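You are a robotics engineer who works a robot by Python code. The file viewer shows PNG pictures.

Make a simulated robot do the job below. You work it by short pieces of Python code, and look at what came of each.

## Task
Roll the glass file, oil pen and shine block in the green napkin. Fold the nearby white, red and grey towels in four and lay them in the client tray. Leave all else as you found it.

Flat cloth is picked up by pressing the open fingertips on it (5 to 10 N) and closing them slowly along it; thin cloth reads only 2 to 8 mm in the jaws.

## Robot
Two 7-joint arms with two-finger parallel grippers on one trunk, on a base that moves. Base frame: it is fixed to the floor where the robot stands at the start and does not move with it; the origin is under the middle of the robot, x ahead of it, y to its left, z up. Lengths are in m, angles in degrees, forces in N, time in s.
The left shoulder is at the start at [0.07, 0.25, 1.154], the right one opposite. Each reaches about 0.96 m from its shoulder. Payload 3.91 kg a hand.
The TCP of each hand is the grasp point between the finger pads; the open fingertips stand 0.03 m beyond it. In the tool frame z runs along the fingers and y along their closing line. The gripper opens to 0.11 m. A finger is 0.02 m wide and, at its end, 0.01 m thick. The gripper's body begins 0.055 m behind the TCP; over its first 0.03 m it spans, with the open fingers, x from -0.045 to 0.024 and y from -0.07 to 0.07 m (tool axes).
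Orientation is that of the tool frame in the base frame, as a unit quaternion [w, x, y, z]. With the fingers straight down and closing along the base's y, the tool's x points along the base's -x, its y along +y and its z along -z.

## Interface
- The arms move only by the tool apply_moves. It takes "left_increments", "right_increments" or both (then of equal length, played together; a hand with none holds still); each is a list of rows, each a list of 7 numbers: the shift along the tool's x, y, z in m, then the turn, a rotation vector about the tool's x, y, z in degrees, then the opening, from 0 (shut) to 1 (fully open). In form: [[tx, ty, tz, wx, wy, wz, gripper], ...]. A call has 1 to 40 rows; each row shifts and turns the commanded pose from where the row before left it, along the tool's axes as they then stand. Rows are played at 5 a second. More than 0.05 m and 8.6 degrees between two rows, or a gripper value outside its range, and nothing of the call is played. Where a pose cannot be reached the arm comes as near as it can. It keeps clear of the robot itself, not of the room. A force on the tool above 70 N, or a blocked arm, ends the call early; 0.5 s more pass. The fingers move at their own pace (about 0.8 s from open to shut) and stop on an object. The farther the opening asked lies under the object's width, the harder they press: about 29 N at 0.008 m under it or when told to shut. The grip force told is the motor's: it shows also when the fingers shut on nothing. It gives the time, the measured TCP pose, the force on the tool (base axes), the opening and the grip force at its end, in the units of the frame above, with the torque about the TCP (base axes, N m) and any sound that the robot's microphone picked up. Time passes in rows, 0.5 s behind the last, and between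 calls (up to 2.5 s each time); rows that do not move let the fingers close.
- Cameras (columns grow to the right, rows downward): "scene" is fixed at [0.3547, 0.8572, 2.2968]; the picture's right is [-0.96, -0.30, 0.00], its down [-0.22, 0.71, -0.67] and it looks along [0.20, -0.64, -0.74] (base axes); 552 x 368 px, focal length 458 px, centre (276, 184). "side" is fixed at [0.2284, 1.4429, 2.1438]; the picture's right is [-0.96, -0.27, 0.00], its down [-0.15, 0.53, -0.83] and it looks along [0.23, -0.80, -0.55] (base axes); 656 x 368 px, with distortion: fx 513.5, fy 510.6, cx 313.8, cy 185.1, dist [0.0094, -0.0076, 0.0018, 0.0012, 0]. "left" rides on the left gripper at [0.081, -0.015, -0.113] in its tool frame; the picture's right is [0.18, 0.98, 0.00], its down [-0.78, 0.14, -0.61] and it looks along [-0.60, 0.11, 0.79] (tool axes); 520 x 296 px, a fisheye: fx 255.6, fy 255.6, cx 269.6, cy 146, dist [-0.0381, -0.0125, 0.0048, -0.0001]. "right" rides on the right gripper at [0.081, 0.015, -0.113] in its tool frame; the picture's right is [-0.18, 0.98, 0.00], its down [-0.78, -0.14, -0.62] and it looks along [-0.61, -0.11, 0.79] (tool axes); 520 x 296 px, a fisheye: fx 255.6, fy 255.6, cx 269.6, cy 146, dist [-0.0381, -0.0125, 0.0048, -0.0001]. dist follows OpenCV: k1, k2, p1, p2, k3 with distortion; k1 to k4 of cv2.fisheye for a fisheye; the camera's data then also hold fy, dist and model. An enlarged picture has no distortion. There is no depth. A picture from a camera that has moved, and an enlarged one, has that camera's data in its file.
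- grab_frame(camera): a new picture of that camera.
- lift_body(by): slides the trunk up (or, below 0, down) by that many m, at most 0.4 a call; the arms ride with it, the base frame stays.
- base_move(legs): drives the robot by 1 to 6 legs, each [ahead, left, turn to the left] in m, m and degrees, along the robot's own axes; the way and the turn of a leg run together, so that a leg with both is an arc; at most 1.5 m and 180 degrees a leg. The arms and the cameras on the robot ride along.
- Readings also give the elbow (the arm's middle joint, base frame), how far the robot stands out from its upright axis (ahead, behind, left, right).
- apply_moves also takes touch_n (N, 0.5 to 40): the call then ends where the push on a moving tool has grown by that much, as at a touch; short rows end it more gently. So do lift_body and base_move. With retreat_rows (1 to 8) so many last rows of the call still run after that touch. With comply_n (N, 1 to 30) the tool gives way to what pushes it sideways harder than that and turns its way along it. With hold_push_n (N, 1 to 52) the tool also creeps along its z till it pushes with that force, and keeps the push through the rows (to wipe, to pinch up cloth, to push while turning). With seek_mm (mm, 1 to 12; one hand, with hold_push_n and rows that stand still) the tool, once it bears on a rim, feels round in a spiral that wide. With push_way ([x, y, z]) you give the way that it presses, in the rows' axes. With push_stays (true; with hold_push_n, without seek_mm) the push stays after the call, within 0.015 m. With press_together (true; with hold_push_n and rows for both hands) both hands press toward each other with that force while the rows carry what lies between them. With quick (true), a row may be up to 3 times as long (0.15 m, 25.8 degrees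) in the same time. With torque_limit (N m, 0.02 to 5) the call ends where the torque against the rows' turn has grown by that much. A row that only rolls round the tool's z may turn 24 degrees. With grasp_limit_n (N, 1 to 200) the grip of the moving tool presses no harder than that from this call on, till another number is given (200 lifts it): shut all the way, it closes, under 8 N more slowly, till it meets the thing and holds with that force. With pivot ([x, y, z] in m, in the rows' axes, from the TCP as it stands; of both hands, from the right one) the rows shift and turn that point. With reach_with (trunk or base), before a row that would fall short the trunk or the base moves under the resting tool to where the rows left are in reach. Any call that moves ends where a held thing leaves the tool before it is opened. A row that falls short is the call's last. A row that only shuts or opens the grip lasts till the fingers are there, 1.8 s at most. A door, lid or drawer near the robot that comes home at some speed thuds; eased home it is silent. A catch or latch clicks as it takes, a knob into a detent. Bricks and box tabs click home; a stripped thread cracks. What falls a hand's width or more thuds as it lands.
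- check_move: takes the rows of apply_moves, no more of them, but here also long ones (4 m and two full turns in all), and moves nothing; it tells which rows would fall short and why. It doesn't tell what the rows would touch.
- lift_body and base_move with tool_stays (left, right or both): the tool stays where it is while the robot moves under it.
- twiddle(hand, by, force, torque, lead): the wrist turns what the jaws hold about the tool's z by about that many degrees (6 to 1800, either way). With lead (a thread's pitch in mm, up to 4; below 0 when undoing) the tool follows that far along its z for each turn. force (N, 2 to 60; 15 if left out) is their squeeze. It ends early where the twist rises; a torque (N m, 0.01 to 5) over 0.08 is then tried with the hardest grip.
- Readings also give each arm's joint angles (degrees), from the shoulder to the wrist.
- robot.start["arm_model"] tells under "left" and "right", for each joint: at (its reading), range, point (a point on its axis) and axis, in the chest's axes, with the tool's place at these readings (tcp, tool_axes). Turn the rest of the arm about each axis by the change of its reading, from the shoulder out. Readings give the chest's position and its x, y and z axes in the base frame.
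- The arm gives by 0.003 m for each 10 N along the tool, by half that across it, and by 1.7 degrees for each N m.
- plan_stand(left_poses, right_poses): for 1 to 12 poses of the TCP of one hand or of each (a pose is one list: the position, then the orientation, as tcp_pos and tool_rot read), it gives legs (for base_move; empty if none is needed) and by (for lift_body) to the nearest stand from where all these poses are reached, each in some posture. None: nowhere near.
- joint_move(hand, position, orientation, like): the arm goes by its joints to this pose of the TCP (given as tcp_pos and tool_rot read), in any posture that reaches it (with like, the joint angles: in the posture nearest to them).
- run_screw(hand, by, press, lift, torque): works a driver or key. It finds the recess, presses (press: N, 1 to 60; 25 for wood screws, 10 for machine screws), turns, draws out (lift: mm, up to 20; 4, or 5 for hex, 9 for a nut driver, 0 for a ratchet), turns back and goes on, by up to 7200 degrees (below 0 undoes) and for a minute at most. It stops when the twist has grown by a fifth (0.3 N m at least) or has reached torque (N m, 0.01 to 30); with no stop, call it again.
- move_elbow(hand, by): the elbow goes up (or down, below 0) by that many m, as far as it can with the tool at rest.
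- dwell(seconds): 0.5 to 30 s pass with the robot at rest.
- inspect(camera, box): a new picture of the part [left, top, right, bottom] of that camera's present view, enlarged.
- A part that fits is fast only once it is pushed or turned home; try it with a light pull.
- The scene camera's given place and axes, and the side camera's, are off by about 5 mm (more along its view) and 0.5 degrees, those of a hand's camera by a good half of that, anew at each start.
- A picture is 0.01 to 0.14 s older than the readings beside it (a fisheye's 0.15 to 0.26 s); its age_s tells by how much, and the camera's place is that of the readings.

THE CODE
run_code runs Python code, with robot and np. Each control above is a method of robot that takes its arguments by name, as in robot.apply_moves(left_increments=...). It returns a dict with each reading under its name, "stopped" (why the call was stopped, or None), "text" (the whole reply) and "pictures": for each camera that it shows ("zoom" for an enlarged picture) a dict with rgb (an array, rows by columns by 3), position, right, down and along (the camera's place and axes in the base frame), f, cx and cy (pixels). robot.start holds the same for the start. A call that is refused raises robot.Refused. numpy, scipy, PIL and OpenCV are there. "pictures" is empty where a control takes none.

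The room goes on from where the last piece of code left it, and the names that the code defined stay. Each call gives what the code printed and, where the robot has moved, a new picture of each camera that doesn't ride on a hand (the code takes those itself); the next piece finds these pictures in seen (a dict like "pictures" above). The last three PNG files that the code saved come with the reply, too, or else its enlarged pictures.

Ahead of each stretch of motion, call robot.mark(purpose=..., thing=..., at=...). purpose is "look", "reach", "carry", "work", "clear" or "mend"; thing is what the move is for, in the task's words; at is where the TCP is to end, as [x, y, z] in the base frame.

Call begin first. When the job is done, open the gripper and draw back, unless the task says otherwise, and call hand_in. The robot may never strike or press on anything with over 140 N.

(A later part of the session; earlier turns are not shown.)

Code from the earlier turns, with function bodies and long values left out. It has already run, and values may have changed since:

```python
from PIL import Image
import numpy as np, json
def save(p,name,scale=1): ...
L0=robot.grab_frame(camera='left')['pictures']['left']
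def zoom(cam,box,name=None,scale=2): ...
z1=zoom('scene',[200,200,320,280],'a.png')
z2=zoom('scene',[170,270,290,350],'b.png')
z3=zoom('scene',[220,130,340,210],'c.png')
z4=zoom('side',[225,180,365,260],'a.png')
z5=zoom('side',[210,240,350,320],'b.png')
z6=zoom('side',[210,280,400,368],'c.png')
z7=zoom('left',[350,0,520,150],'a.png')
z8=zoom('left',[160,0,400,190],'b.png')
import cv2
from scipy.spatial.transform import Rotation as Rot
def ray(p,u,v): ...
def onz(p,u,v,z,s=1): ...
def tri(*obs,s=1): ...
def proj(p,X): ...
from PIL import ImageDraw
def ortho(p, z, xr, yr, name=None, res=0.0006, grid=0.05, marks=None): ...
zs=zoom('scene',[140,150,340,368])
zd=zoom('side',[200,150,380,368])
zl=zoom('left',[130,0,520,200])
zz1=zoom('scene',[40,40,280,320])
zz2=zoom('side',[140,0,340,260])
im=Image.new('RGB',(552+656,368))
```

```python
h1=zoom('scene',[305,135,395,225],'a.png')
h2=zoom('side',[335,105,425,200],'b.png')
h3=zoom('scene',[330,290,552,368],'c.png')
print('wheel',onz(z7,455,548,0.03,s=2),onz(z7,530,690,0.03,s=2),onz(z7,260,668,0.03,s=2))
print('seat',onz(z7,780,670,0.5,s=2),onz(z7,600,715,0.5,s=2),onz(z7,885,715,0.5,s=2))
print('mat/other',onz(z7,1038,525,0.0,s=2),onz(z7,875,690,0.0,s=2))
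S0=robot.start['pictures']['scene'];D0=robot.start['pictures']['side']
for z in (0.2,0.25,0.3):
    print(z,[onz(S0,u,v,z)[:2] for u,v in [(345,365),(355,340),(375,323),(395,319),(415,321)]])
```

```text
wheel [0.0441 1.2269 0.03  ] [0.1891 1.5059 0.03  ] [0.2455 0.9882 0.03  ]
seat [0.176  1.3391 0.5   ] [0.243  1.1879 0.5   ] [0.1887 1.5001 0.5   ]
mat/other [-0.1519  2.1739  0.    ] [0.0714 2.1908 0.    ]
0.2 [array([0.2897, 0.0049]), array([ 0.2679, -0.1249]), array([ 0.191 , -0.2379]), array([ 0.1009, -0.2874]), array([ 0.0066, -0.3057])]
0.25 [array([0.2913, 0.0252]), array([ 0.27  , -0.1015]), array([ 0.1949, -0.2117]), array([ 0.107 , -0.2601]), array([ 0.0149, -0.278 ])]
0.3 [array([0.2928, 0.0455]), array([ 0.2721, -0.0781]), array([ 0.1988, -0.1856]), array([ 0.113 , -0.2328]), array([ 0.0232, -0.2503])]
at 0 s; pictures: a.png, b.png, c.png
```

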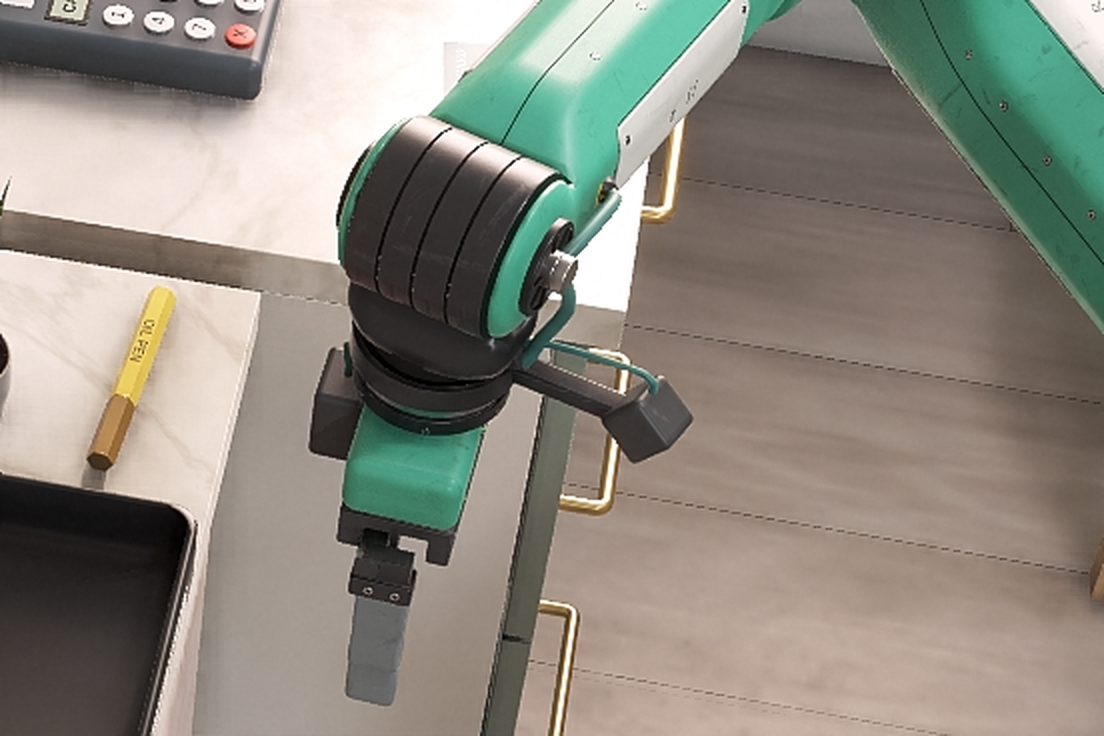

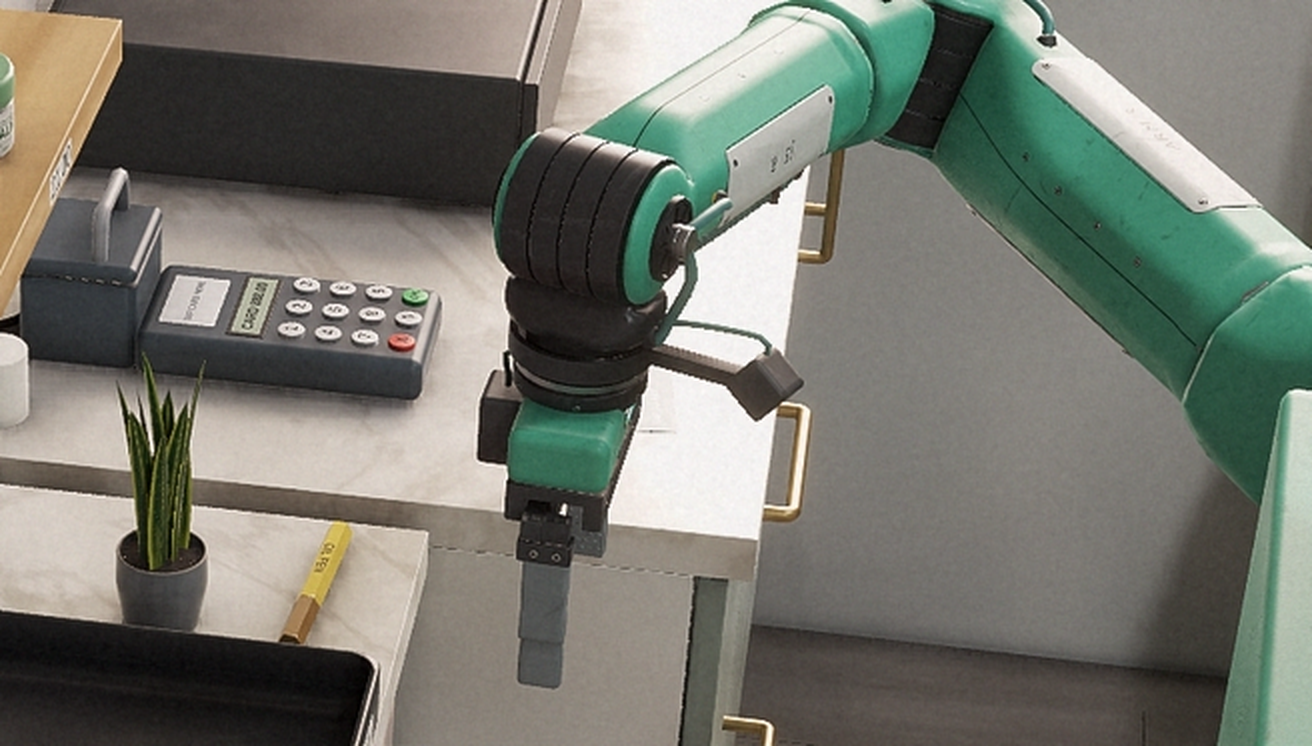

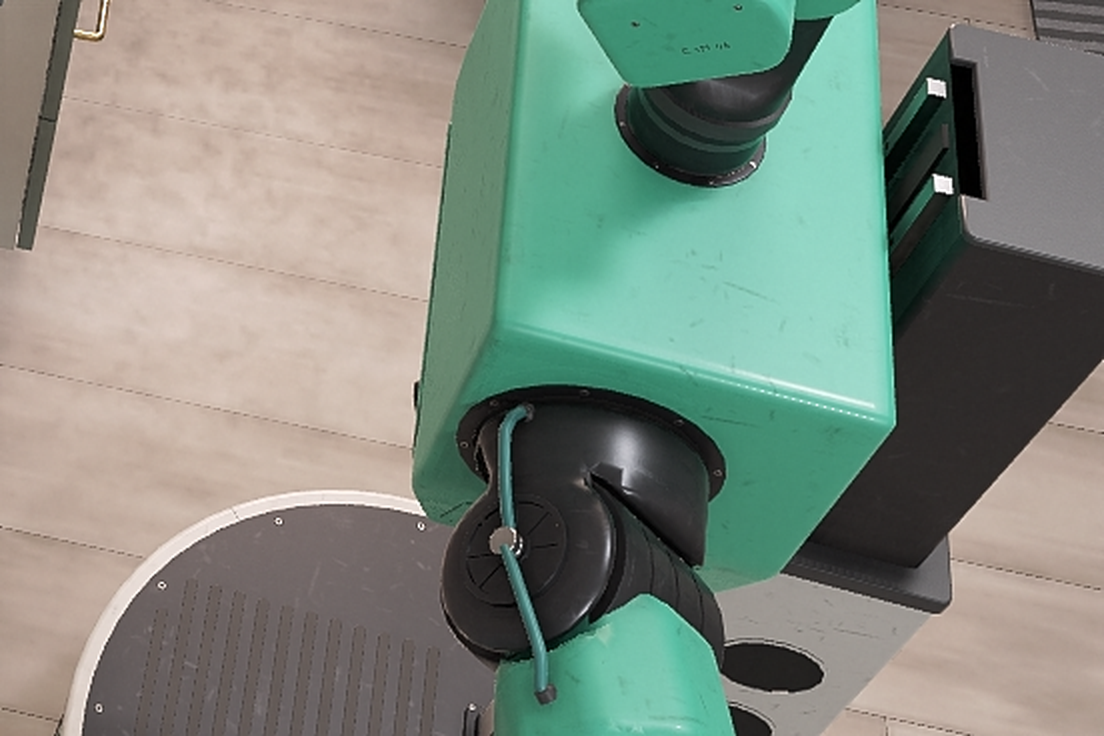

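```python
from scipy.spatial.transform import Slerp
from scipy.ndimage import gaussian_filter1d
ST={'r':robot.start}
def Q2R(q): return Rot.from_quat([q[1],q[2],q[3],q[0]])
def R2Q(R): q=R.as_quat(); return [float(q[3]),float(q[0]),float(q[1]),float(q[2])]
def pose(h):
    r=ST['r']; return np.array(r[h+'_tcp_pos'],float),Q2R(r[h+'_tool_rot'])
RD=Rot.from_matrix(np.diag([-1,1,-1.]))
def ori(yaw=0,pitch=0,roll=0):
    # yaw about base z; pitch>0: fingers point ahead (away from the camera side); roll>0: fingers point to tool +y
    return Rot.from_euler('z',yaw,degrees=True)*Rot.from_euler('y',-pitch,degrees=True)*Rot.from_euler('x',roll,degrees=True)*RD
print(ori(0,30,0).apply([0,0,1]),ori(0,0,30).apply([0,0,1]))
for h,cams in (('right',(h1,h2)),('left',(z6,))):
    p,R=pose(h)
    for c in cams:
        print(h,[((proj(c,p+R.apply([sx*0.01,0.065,0.03]))[0]+.5)*2-.5).round(0) for sx in (-1,1)])
print(tri((h1,346,696),(h2,517,684),s=2),tri((h1,392,706),(h2,559,689),s=2))
p,R=pose('right');print(p+R.apply([-0.01,0.065,0.03]),p+R.apply([0.01,0.065,0.03]))
print('wrist hub',tri((h1,565,270),(h2,686,240),s=2), 'cam corner',tri((h1,692,420),(h2,802,383),s=2))
r1=zoom('right',[330,60,520,230],'a.png');r2=zoom('right',[100,60,360,200],'b.png');l1=zoom('left',[0,100,130,260],'c.png')
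```

```text
[ 0.5    0.    -0.866] [ 0.     0.5   -0.866]
right [array([364., 673.]), array([410., 685.])]
right [array([533., 694.]), array([574., 700.])]
left [array([896., 716.]), array([947., 729.])]
(array([ 0.4778, -0.0916,  1.0828]), [0.0001, 0.0001]) (array([ 0.4583, -0.0915,  1.0836]), [0.0003, 0.0003])
[ 0.4762 -0.1295  1.0523] [ 0.4562 -0.1293  1.0523]
wrist hub (array([ 0.4232, -0.1424,  1.2989]), [0.0002, 0.0002]) cam corner (array([ 0.3659, -0.142 ,  1.2347]), [0.0004, 0.0004])
at 0 s; pictures: a.png, b.png, c.png
```

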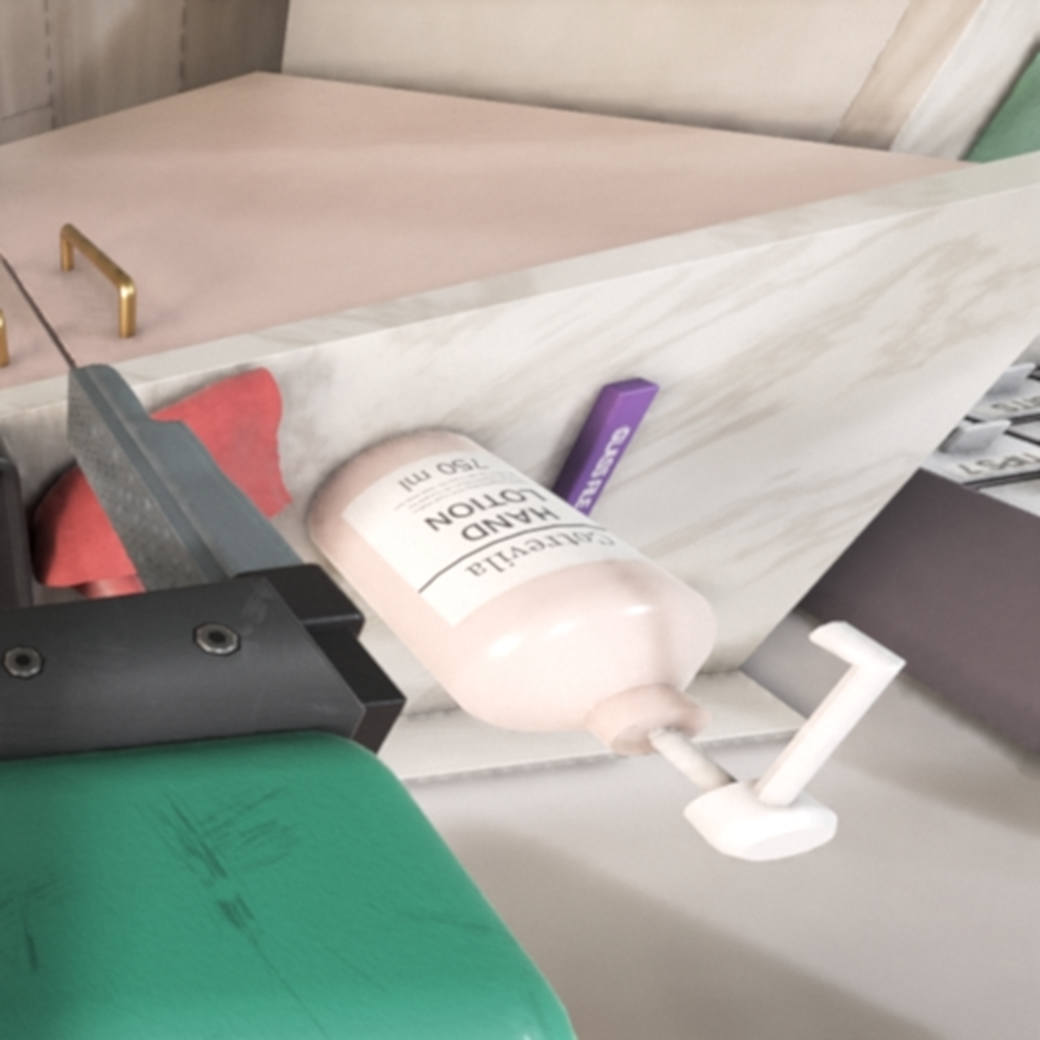

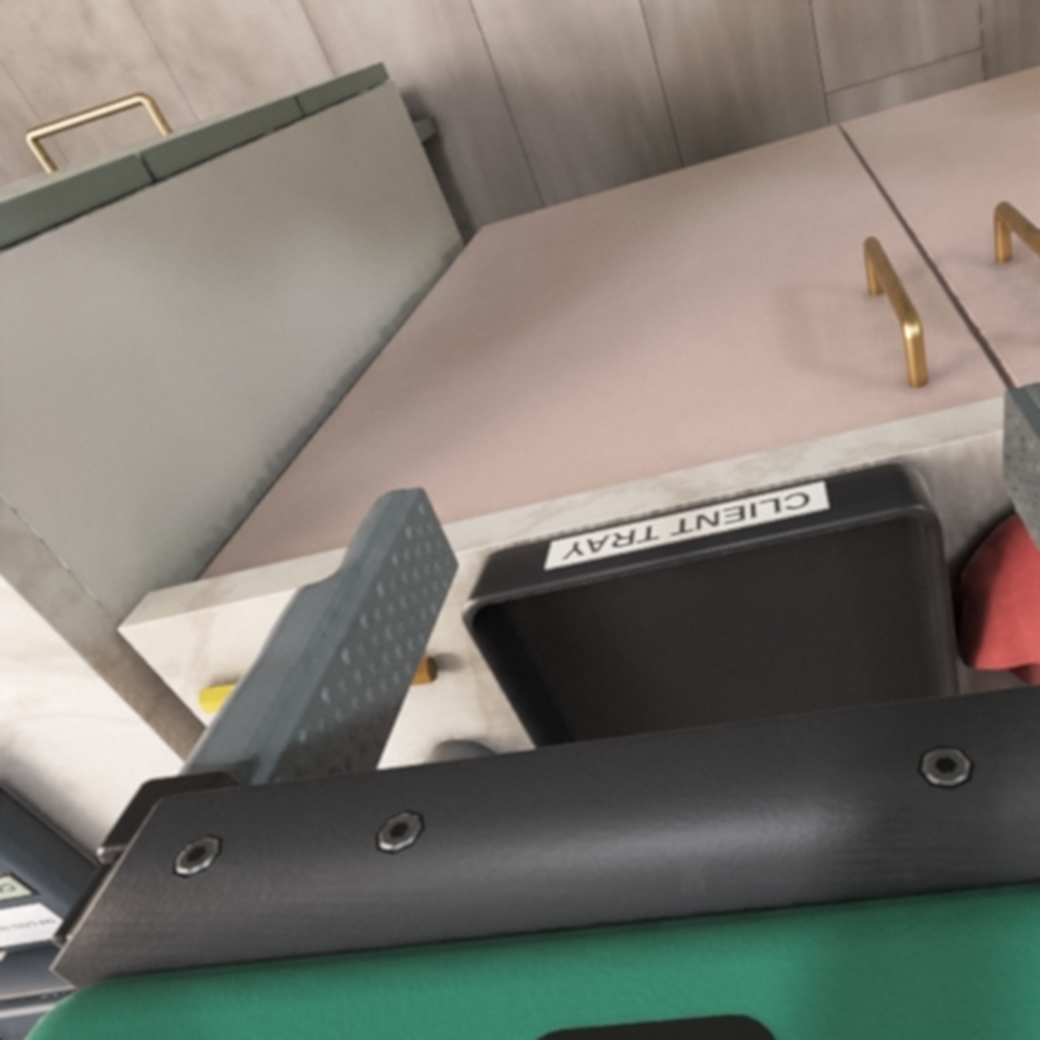

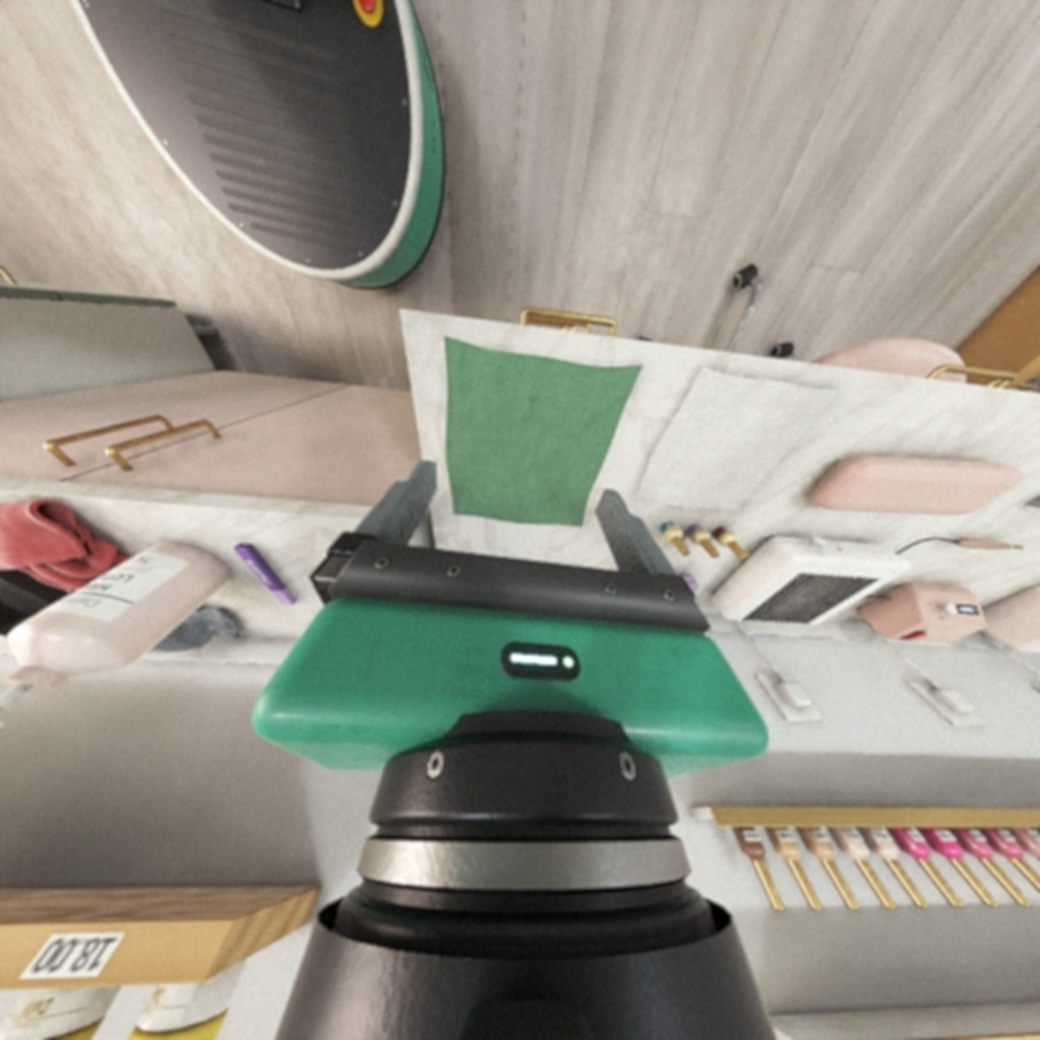

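```python
from scipy.optimize import least_squares
CORR={'scene':np.zeros(6),'side':np.zeros(6)}
def corr(p,c):
    q=dict(p);R=Rot.from_rotvec(np.radians(c[:3]))
    for k in ('right','down','along'): q[k]=R.apply(np.array(p[k],float))
    q['position']=np.array(p['position'],float)+c[3:6]; return q
pR,RR=pose('right');pL,RL=pose('left')
pts=[ # known, obs
 (pR+RR.apply([-0.01,0.065,0.029]),[('scene',h1,346,696),('side',h2,517,684)]),
 (pR+RR.apply([0.01,0.065,0.029]),[('scene',h1,392,706),('side',h2,559,689)]),
 (pL+RL.apply([-0.01,0.065,0.029]),[('side',z6,876,712)]),
 (pL+RL.apply([0.01,0.065,0.029]),[('side',z6,929,721)]),
 (None,[('scene',z2,843,395),('side',z5,897,315),('right',r1,622,393)]),
 (None,[('scene',z2,473,315),('side',z5,537,264)]),
 (None,[('scene',z2,220,582),('side',z5,298,456)]),
 (None,[('scene',z3,868,375),('side',h2,428,535),('right',r2,119,629)]),
 (None,[('scene',z1,645,613),('side',z4,815,545),('right',r1,291,500)]),
 (None,[('scene',z1,748,522),('side',z4,922,318),('right',r1,903,662)]),
 (None,[('side',z6,514,632),('left',z8,228,738)]),
 (None,[('side',z6,1155,666),('left',z8,38,11)]),
 (None,[('scene',z1,222,653),('side',z4,410,603)]),
 (None,[('scene',z2,262,362),('side',z4,256,485)]),
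 (None,[('scene',z2,268,399),('side',z4,261,543)]),
 (None,[('scene',z1,648,326),('side',z4,821,338),('right',r1,45,585)]),
]
names=['scene','side','left','right'];sig={'scene':(0.5,.005),'side':(0.5,.005),'left':(.35,.004),'right':(.35,.004)}
X0=[k if k is not None else tri(*[(p,u,v) for _,p,u,v in o],s=2)[0] for k,o in pts]
def resid(x):
    out=[]
    for i,n in enumerate(names):
        out+=list(x[6*i:6*i+3]/sig[n][0])+list(x[6*i+3:6*i+6]/sig[n][1])
    for j,(k,o) in enumerate(pts):
        X=x[24+3*j:27+3*j]
        if k is not None: out+=list((X-k)/0.003)
        for n,p,u,v in o:
            i=names.index(n);oo,d=ray(corr(p,x[6*i:6*i+6]),(u+.5)/2-.5,(v+.5)/2-.5)
            out+=list(np.cross(X-oo,d)/0.0012)
    return np.array(out)
sol=least_squares(resid,np.r_[np.zeros(24),np.ravel(X0)],loss='soft_l1',x_scale='jac')
for i,n in enumerate(names): print(n,sol.x[6*i:6*i+6])
for j in range(len(pts)): print(j,sol.x[24+3*j:27+3*j],X0[j])
print(np.abs(sol.fun).max(),np.sqrt((sol.fun**2).mean()))
CORR={'scene':sol.x[:6],'side':sol.x[6:12]}
```

```text
scene [-0.4111  0.0701 -0.2467 -0.0001 -0.0007 -0.0004]
side [ 0.0923  0.1998 -0.0904 -0.0015 -0.0017  0.    ]
left [-0.0176 -0.0731  0.0039  0.0012 -0.0003  0.0003]
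right [ 0.0834  0.0965  0.1164  0.0004 -0.      0.0008]
0 [ 0.4758 -0.1297  1.0534] [ 0.4762 -0.1295  1.0533]
1 [ 0.4558 -0.1298  1.054 ] [ 0.4562 -0.1293  1.0533]
2 [0.3923 0.6165 0.9906] [0.3919 0.6151 0.9915]
3 [0.3721 0.6156 0.9912] [0.3719 0.6152 0.9914]
4 [0.6046 0.1843 0.8908] [0.6102 0.1894 0.8885]
5 [0.7439 0.1935 0.8893] [0.7389 0.2231 0.9223]
6 [0.7894 0.3171 0.8952] [0.7835 0.3428 0.927 ]
7 [ 0.5968 -0.5225  0.8762] [ 0.602  -0.5176  0.8756]
8 [0.6276 0.0188 0.9124] [0.6339 0.023  0.9091]
9 [0.5711 0.0754 1.0798] [0.5766 0.0817 1.0788]
10 [0.5955 0.4583 0.7635] [0.6036 0.4545 0.7555]
11 [0.3077 0.3963 0.7638] [0.3105 0.4013 0.7738]
12 [0.7839 0.0682 0.8863] [0.7774 0.1029 0.9217]
13 [0.7099 0.3713 1.2006] [0.7068 0.3915 1.2209]
14 [0.7108 0.3707 1.1766] [0.7076 0.3911 1.1976]
15 [ 0.6643 -0.1105  0.9143] [ 0.6716 -0.1078  0.9098]
1.368822441700779 0.2842703765209906
at 0 s; pictures: none, as the robot has not moved
```

```python
def C(p,cam): return corr(p,CORR[cam])
def zoom(cam,box,name=None,scale=2):
    z=robot.inspect(camera=cam,box=box)['pictures']['zoom']
    if cam in CORR: z=C(z,cam)
    if name: save(z,name,scale)
    return z
for n in 'z1 z2 z3 zs h1 zz1 S0'.split(): globals()[n]=C(globals()[n],'scene')
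for n in 'z4 z5 z6 zd h2 zz2 D0'.split(): globals()[n]=C(globals()[n],'side')
ZC=0.877
ortho(zs,ZC,(0.5,0.95),(-0.6,0.45),'a.png',res=0.0009)
ortho(zd,ZC,(0.5,0.95),(-0.6,0.45),'b.png',res=0.0009)
print('file top',[onz(z2,u,v,ZC+0.013,s=2) for u,v in [(843,395),(833,432),(473,315),(462,352)]])
print('shine top',[onz(z5,u,v,ZC+0.018,s=2) for u,v in [(298,456),(358,447),(304,264),(250,273)]])
print('pen',onz(z3,760,376,ZC+0.007,s=2),onz(z3,687,565,ZC+0.007,s=2), tri((z3,760,376),(h2,342,528),(r2,206,700),s=2), tri((z3,687,565),(r2,433,670),s=2))
print('plant',tri((z3,530,450),(h2,160,552),s=2),tri((z3,508,235),(h2,143,355),s=2),tri((z3,584,248),(h2,203,362),s=2))
print('tray corners',tri((z1,880,335),(z4,1040,335),(r2,925,512),s=2),tri((z3,785,620),(z4,1105,85),(r2,472,610),s=2))
print('pump',tri((z1,478,500),(z4,672,303),s=2))
print('shelf far end',tri((zz1,360,90),(zz2,431,154)))
print('shelf2',tri((zz1,243,277),(zz2,340,224)))
print('chest',tri((z5,220,475),(r1,921,470),s=2))
```

```text
file top [array([0.6048, 0.1842, 0.89  ]), array([0.6037, 0.1989, 0.89  ]), array([0.7439, 0.1939, 0.89  ]), array([0.7423, 0.2088, 0.89  ])]
shine top [array([0.7899, 0.3169, 0.895 ]), array([0.7707, 0.3068, 0.895 ]), array([0.8259, 0.2232, 0.895 ]), array([0.8436, 0.2333, 0.895 ])]
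pen [ 0.6434 -0.4994  0.884 ] [ 0.6446 -0.3747  0.884 ] (array([ 0.6433, -0.4987,  0.8859]), [0.0009, 0.0014, 0.0008]) (array([ 0.6444, -0.3737,  0.8852]), [0.0, 0.0])
plant (array([ 0.721 , -0.3796,  0.9306]), [0.0008, 0.0008]) (array([ 0.7344, -0.3901,  1.0497]), [0.0006, 0.0006]) (array([ 0.7012, -0.3924,  1.0493]), [0.0005, 0.0005])
tray corners (array([ 0.5731, -0.1312,  0.9187]), [0.002, 0.0017, 0.0007]) (array([ 0.5876, -0.324 ,  0.9189]), [0.0016, 0.0, 0.0016])
pump (array([0.6622, 0.0948, 1.0818]), [0.0002, 0.0002])
shelf far end (array([ 0.7685, -0.4823,  1.2045]), [0.0012, 0.0012])
shelf2 (array([0.7097, 0.3615, 1.4525]), [0.003, 0.003])
chest (array([0.7464, 0.3811, 0.9088]), [0.0558, 0.0558])
at 0 s; pictures: a.png, b.png
```

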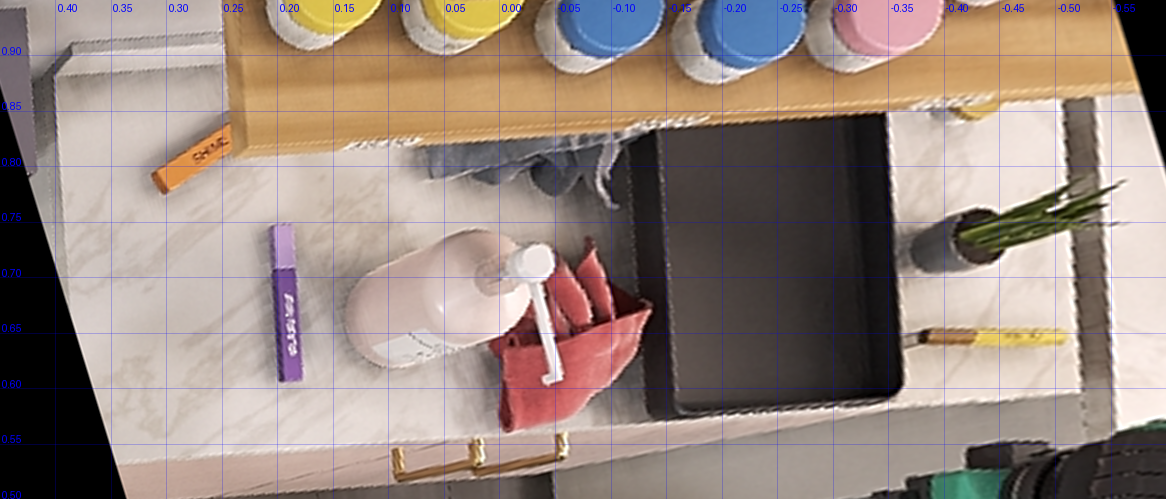

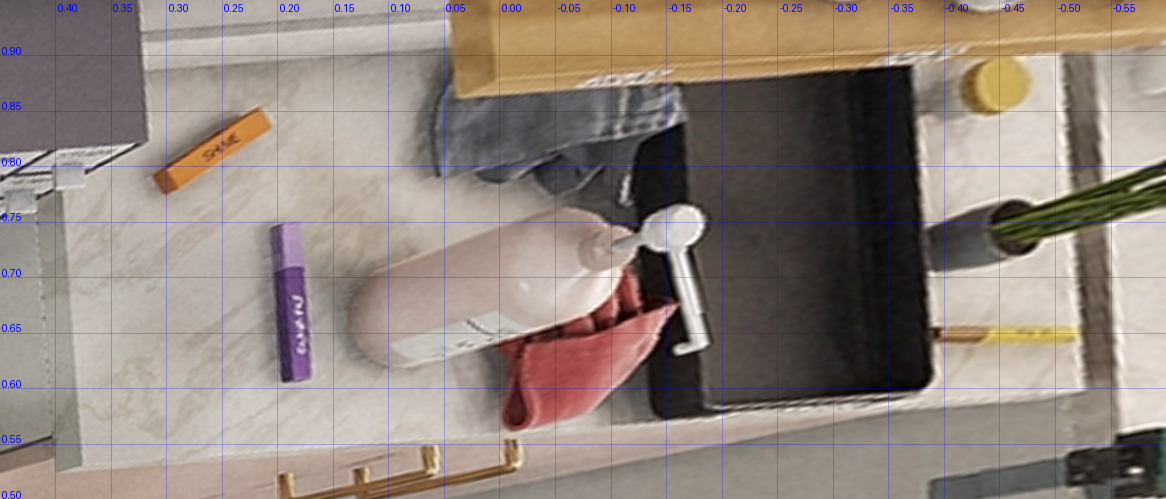

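```python
AM=robot.start['arm_model']
def fk(h,q,chest=None):
    m=AM[h];R=np.eye(3);t=np.zeros(3);pts=[];axs=[]
    for i in range(7):
        p=R@np.array(m['point'][i])+t;a=R@np.array(m['axis'][i]);a/=np.linalg.norm(a)
        pts.append(p);axs.append(a)
        Ri=Rot.from_rotvec(a*np.radians(q[i]-m['at'][i])).as_matrix()
        R=Ri@R;t=Ri@(t-p)+p
    tcp=R@np.array(m['tcp'])+t;T=R@np.array(m['tool_axes']).T
    if chest is not None:
        cp,cR=chest; tcp=cR@tcp+cp;T=cR@T;pts=[cR@p+cp for p in pts];axs=[cR@a for a in axs]
    return tcp,T,np.array(pts),np.array(axs)
def chest_now():
    r=ST['r'];return np.array(r['chest position']),np.array(r['chest axes']).T
def chest_at(x,y,hd,z): return np.array([x+0.002,y,z]),Rot.from_euler('z',hd,degrees=True).as_matrix()
def ik(h,p,R,q0,chest,w=0.0004):
    lo,hi=np.array(AM[h]['range']).T;q0=np.clip(np.array(q0,float),lo+1e-3,hi-1e-3)
    def f(q):
        t,T,P,_=fk(h,q,chest)
        return np.r_[(t-p)*10,Rot.from_matrix(T@R.as_matrix().T).as_rotvec()*2,(q-q0)*w*0.1]
    s=least_squares(f,q0,bounds=(lo,hi));t,T,P,_=fk(h,s.x,chest)
    return s.x.round(0),round(float(np.linalg.norm(t-p)),4),round(float(np.degrees(np.linalg.norm(Rot.from_matrix(T@R.as_matrix().T).as_rotvec()))),1),P[3].round(3)
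print(fk('right',ST['r']['right_joint angles'],chest_now())[0])
t,T,P,A=fk('right',ST['r']['right_joint angles'],chest_now())
I=Image.fromarray(h2['rgb']).resize((1312,736));D=ImageDraw.Draw(I)
a=A[5];e1=np.cross(a,[0,0,1]);e1/=np.linalg.norm(e1);e2=np.cross(a,e1)
for s_ in (-0.03,0.03):
    c=[P[5]+s_*a+0.04*(np.cos(k)*e1+np.sin(k)*e2) for k in np.linspace(0,6.3,40)]
    D.line([tuple(x) for x in (proj(h2,np.array(c))+.5)*2-.5],fill=(255,0,0))
I.save('a.png')
print('desk corner',tri((h1,628,312),(h2,757,540),s=2))
c1=zoom('side',[140,270,270,368],'b.png')
qn=[60,70,-60,100,100,-90,20]
for yaw in (-90,90):
  for q0 in (ST['r']['right_joint angles'],qn):
    print(yaw,ik('right',np.array([0.644,-0.445,0.91]),ori(yaw),q0,chest_at(0,0,0,1.05)))
for pit in (45,0,-45):
  for q0 in (ST['r']['right_joint angles'],qn):
    print(pit,ik('right',np.array([0.42,0.52,0.79]),ori(0,pit),q0,chest_at(-0.1,0.62,0,1.05)))
```

```text
[ 0.4632 -0.1954  1.0842]
desk corner (array([ 0.408 , -0.5574,  0.8843]), [0.0008, 0.0008])
-90 (array([ 97.,  58., -94.,  82., -86.,  93., -66.]), 0.0, 0.0, array([ 0.299, -0.578,  1.079]))
-90 (array([  77.,   55.,  -62.,   82.,   80., -106.,  113.]), 0.0, 0.0, array([ 0.308, -0.569,  1.003]))
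90 (array([ 130.,   50., -147.,  112., -116.,   56., -172.]), 0.0705, 46.4, array([ 0.283, -0.552,  1.206]))
90 (array([  80.,   56.,  -68.,   82.,   82., -103.,  -66.]), 0.0, 0.0, array([ 0.306, -0.572,  1.017]))
45 (array([  81.,   35., -103.,  128., -152.,   87.,  -79.]), 0.0, 0.0, array([0.303, 0.156, 0.991]))
45 (array([ 50.,  34., -71., 128.,  16., -97.,  76.]), 0.0, 0.0, array([0.238, 0.163, 0.837]))
0 (array([  86.,   33.,  -97.,  109.,  -96.,   83., -104.]), 0.0, 0.0, array([0.315, 0.168, 1.027]))
0 (array([  67.,   31.,  -73.,  109.,   73., -100.,   73.]), 0.0, 0.0, array([0.295, 0.177, 0.918]))
-45 (array([  79.,   24.,  -92.,   80.,  -61.,  107., -120.]), 0.0, 0.0, array([0.336, 0.226, 0.979]))
-45 (array([  70.,   23.,  -78.,   80.,  111., -115.,   64.]), 0.0, 0.0, array([0.324, 0.23 , 0.928]))
at 0 s; pictures: a.png, b.png
```

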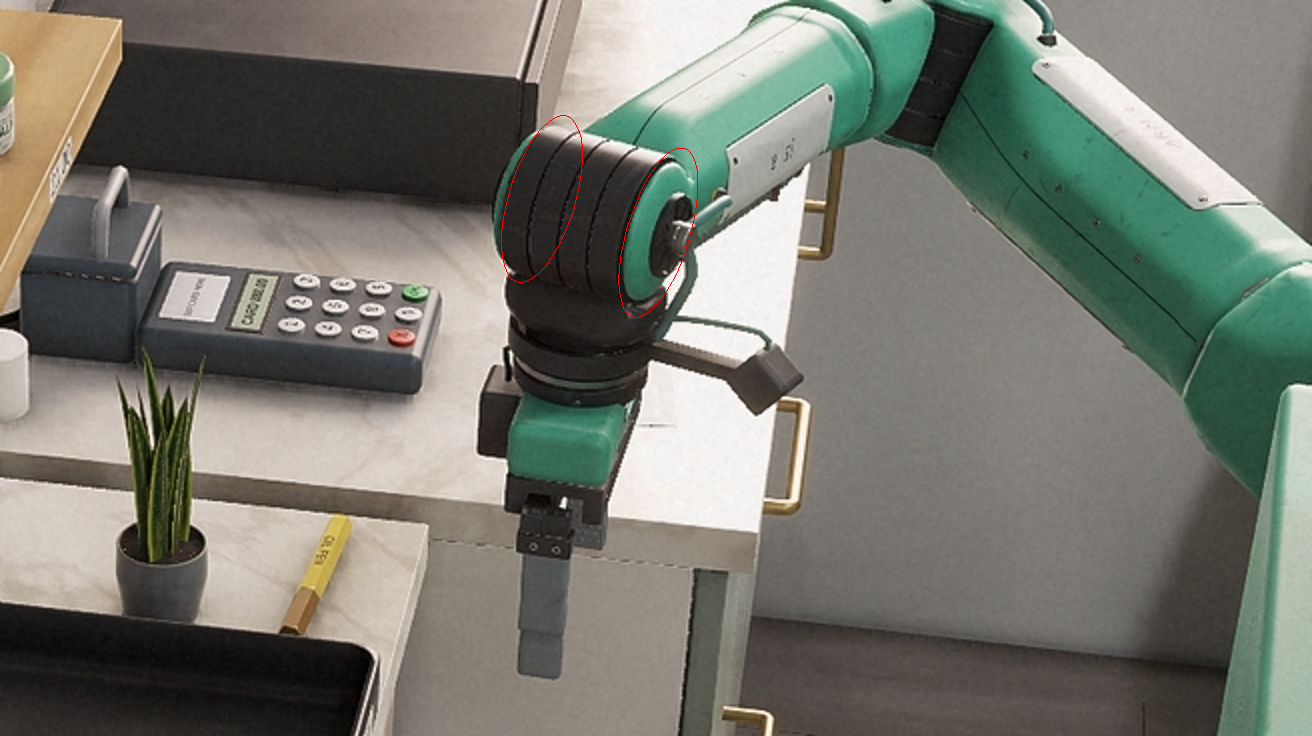

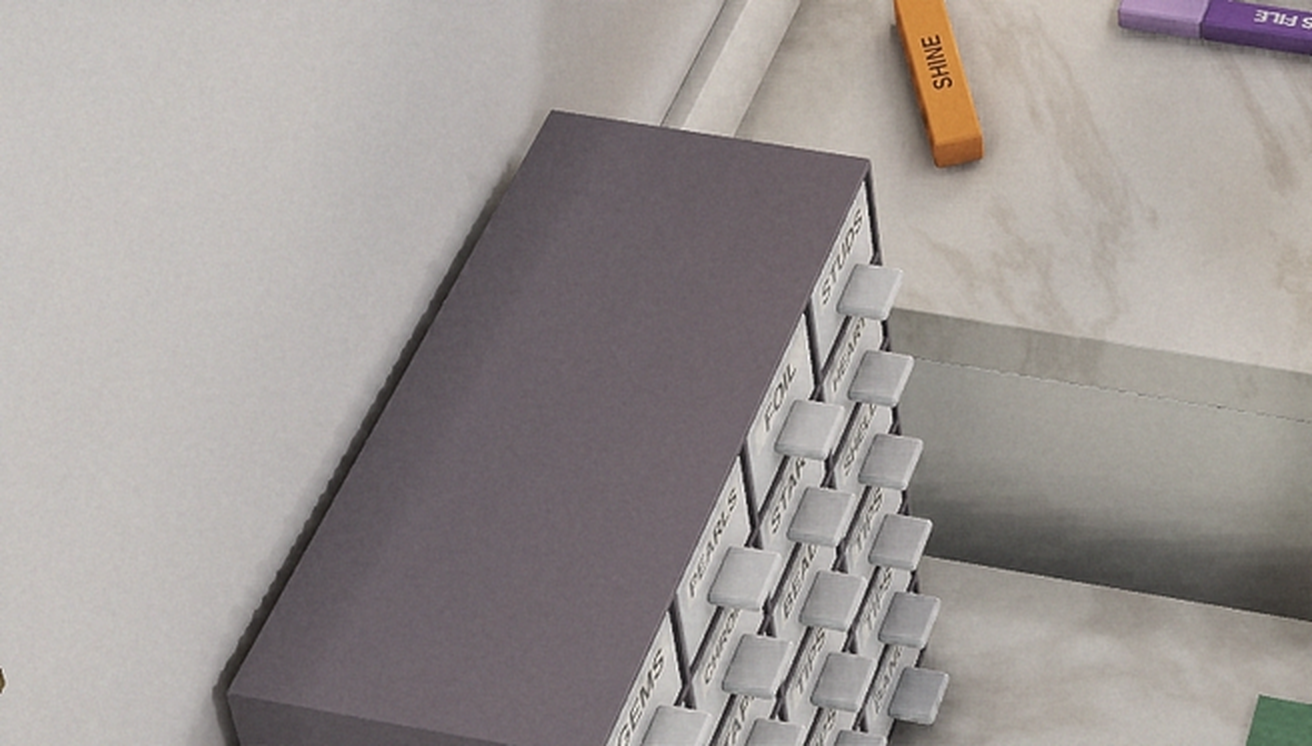

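```python
GR={'left':1.0,'right':1.0}
def upd(r,quiet=False):
    ST['r']={**ST['r'],**r}
    if not quiet: show()
    return r
def show():
    r=ST['r']
    print('t',r['t'],'stopped',r.get('stopped'),'base',r.get('robot x, y, heading'),'chest z',r['chest position'][2])
    for h in ('left','right'):
        p,R=pose(h)
        print(h,'tip',p+R.apply([0,0,.03]),'z',R.apply([0,0,1]).round(2),'y',R.apply([0,1,0]).round(2),'F',r[h+'_wrist_force'],'w',r[h+'_gripper_width'],'gf',r[h+'_gripper_force'],'q',r[h+'_joint angles'],'elb',r[h+'_elbow'])
    for line in r['text'].split('\n'):
        if not any(line.startswith(k) for k in ('t:','left_','right_','trunk travel','robot x','stands','chest')): print('  >',line)
def tip(h):
    p,R=pose(h);return p+R.apply([0,0,.03])
def W(p=None,R=None,w=None,n=None): return dict(p=None if p is None else np.array(p,float),R=R,w=w,n=n)
def plan(paths,v=0.04,om=7.0,sm=2.0):
    # waypoints are fingertip points; w = opening in m; n = rows for the leg
    keys={};K=max(len(x) for x in paths.values());dur=np.zeros(K)
    for h,wps in paths.items():
        p0,R0=pose(h);cur=[tip(h),R0,GR[h]];ks=[tuple(cur)]
        wps=list(wps)+[W()]*(K-len(wps))
        for i,wp in enumerate(wps):
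            nx=[cur[0] if wp['p'] is None else wp['p'],cur[1] if wp['R'] is None else wp['R'],cur[2] if wp['w'] is None else wp['w']/0.11]
            a=np.degrees((cur[1].inv()*nx[1]).magnitude())
            d=max(np.linalg.norm(nx[0]-cur[0])/v,a/om,abs(nx[2]-cur[2])/0.3,wp['n'] or 0,0.05)
            dur[i]=max(dur[i],d);ks.append(tuple(nx));cur=nx
        keys[h]=ks
    T=np.r_[0,np.cumsum(dur)];N=int(np.ceil(T[-1]+sm-1e-6));T=T*(N-sm)/T[-1]+sm/2
    out={}
    off=np.linspace(-sm/2,sm/2,21);wt=np.ones(21)/21
    for h,ks in keys.items():
        P=np.array([k[0] for k in ks]);G=np.array([k[2] for k in ks]);sl=Slerp(T,Rot.concatenate([k[1] for k in ks]))
        seq=[]
        for n in range(1,N+1):
            ts=np.clip(n+off,T[0],T[-1])
            p=np.array([np.interp(ts,T,P[:,j])@wt for j in range(3)]);R=sl(ts).mean();g=float(np.clip(np.interp(ts,T,G)@wt,0,1))
            seq.append((p-R.apply([0,0,.03]),R,g))
        out[h]=seq
    return out
def rows_of(h,seq):
    p,R=pose(h);rows=[]
    for q,S,g in seq:
        rows.append([float(x) for x in np.r_[R.inv().apply(q-p),np.degrees((R.inv()*S).as_rotvec()),g]]);p,R=q,S
    return rows
def check(paths,**k):
    pl=plan(paths,**k);r=robot.check_move(**{h+'_increments':rows_of(h,s)[:40] for h,s in pl.items()});print(len(list(pl.values())[0]),'rows:',r['text'][:700]);return r
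def go(left=None,right=None,v=0.04,om=7.0,sm=2.0,quiet=False,**kw):
    paths={h:x for h,x in (('left',left),('right',right)) if x}
    pl=plan(paths,v,om,sm);rows={h:rows_of(h,s) for h,s in pl.items()};N=len(list(rows.values())[0])
    for i in range(0,N,40):
        r=robot.apply_moves(**{h+'_increments':x[i:i+40] for h,x in rows.items()},**kw)
        upd(r,True)
        for h in pl: GR[h]=pl[h][min(i+39,N-1)][2]
        if r['stopped']: break
    if not quiet: show()
    return r
def tcp_of(tp,R): return [float(x) for x in np.array(tp)-R.apply([0,0,.03])]
def mark(purpose,thing,tp,R=None): robot.mark(purpose=purpose,thing=thing,at=tcp_of(tp,R or RD))
def grip(h,w,n=1,**kw):
    hs=[h] if isinstance(h,str) else h
    r=robot.apply_moves(**{k+'_increments':[[0,0,0,0,0,0,GR[k]+(w/0.11-GR[k])*(i+1)/n] for i in range(n)] for k in hs},**kw)
    for k in hs: GR[k]=w/0.11
    return upd(r)
def hand(cam,name=None,scale=2):
    p=robot.grab_frame(camera=cam)['pictures'][cam]
    if name: save(p,name,scale)
    return p
def look(cam,X,rad,name=None,scale=2):
    # enlarged picture round a point of the room
    p=robot.grab_frame(camera=cam)['pictures'][cam]
    if cam in CORR: p=C(p,cam)
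    X=np.array(X,float);u,v_=proj(p,X)[0];d=np.linalg.norm(X-p['position']);r=rad/d*p['f'];Hh,Ww=p['rgb'].shape[:2]
    a=1 if cam in('left','right') else Ww/Hh
    box=[int(max(0,u-r*a)),int(max(0,v_-r)),int(min(Ww,u+r*a)),int(min(Hh,v_+r))]
    return zoom(cam,box,name,scale)
RB=ori(-57,20);RP=ori(-90,0)
mark('reach','shine block',[0.675,0.32,0.935],RB)
upd(robot.lift_body(by=-0.09))
LW=[W([0.52,0.44,0.95],ori(-25,10),0.08),W([0.675,0.32,0.935],RB,0.05)]
RW=[W([0.55,-0.33,0.97],ori(-45,0),0.08),W([0.635,-0.44,0.94],RP,0.045)]
check({'left':LW,'right':RW})
```

```text
t 1.6 stopped None base [0.0008, 0.0018, 0.0] chest z 1.0637
left tip [0.3809 0.55   0.901 ] z [ 0. -0. -1.] y [0.01 1.   0.  ] F [0.3, 0.0, 0.0] w 0.11 gf 0.2 q [43.2, 104.9, -42.1, 117.7, 100.4, -86.6, 17.0] elb [0.0191, 0.6399, 1.1399]
right tip [ 0.4649 -0.1947  0.9634] z [-0. -0. -1.] y [ 0.01  1.   -0.  ] F [0.2, 0.0, -0.1] w 0.11 gf 0.2 q [103.6, 49.2, -85.8, 121.1, -75.0, 97.8, -106.3] elb [0.3379, -0.5398, 1.1301]
15 rows: every row is in reach
at 2 s; pictures: scene, side
```

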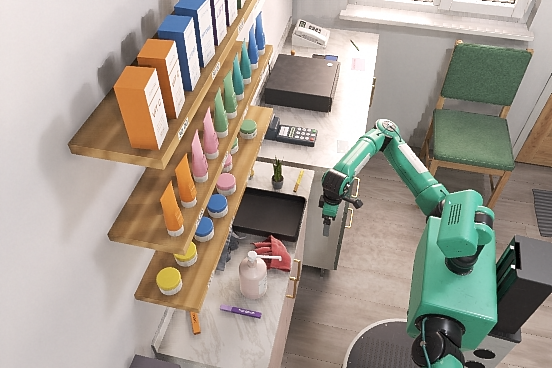

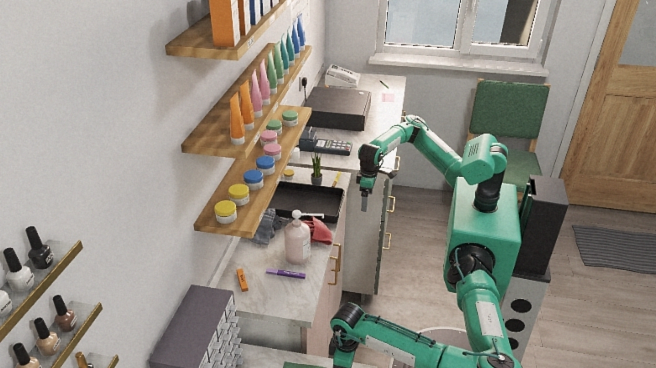

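```python
t1=zoom('left',[130,0,440,200]);t1b=zoom('left',[350,0,520,190])
go(LW,RW)
b1=look('left',[0.80,0.27,0.89],0.09,'a.png');p1=look('right',[0.644,-0.44,0.885],0.09,'b.png');save(t1,'c.png',2)
```

```text
t 5.8 stopped None base [0.0008, 0.0018, 0.0] chest z 1.0641
left tip [0.6744 0.3202 0.9348] z [ 0.19 -0.29 -0.94] y [ 0.84  0.54 -0.  ] F [0.1, -0.2, -0.4] w 0.051 gf 0.0 q [67.2, 46.5, -41.8, 88.4, 80.0, -101.3, -23.6] elb [0.3391, 0.5312, 0.968]
right tip [ 0.6347 -0.4409  0.9397] z [ 0.    0.01 -1.  ] y [ 1. -0. -0.] F [0.2, -0.1, 0.0] w 0.046 gf 0.1 q [101.8, 58.6, -92.7, 83.7, -84.5, 97.6, -64.5] elb [0.291, -0.5811, 1.1102]
  > left joints allow a turn about the tool's z of: [140.0, -200.0]
  > right joints allow a turn about the tool's z of: [230.0, -100.0]
at 6 s; pictures: scene, side, a.png, b.png, c.png
```

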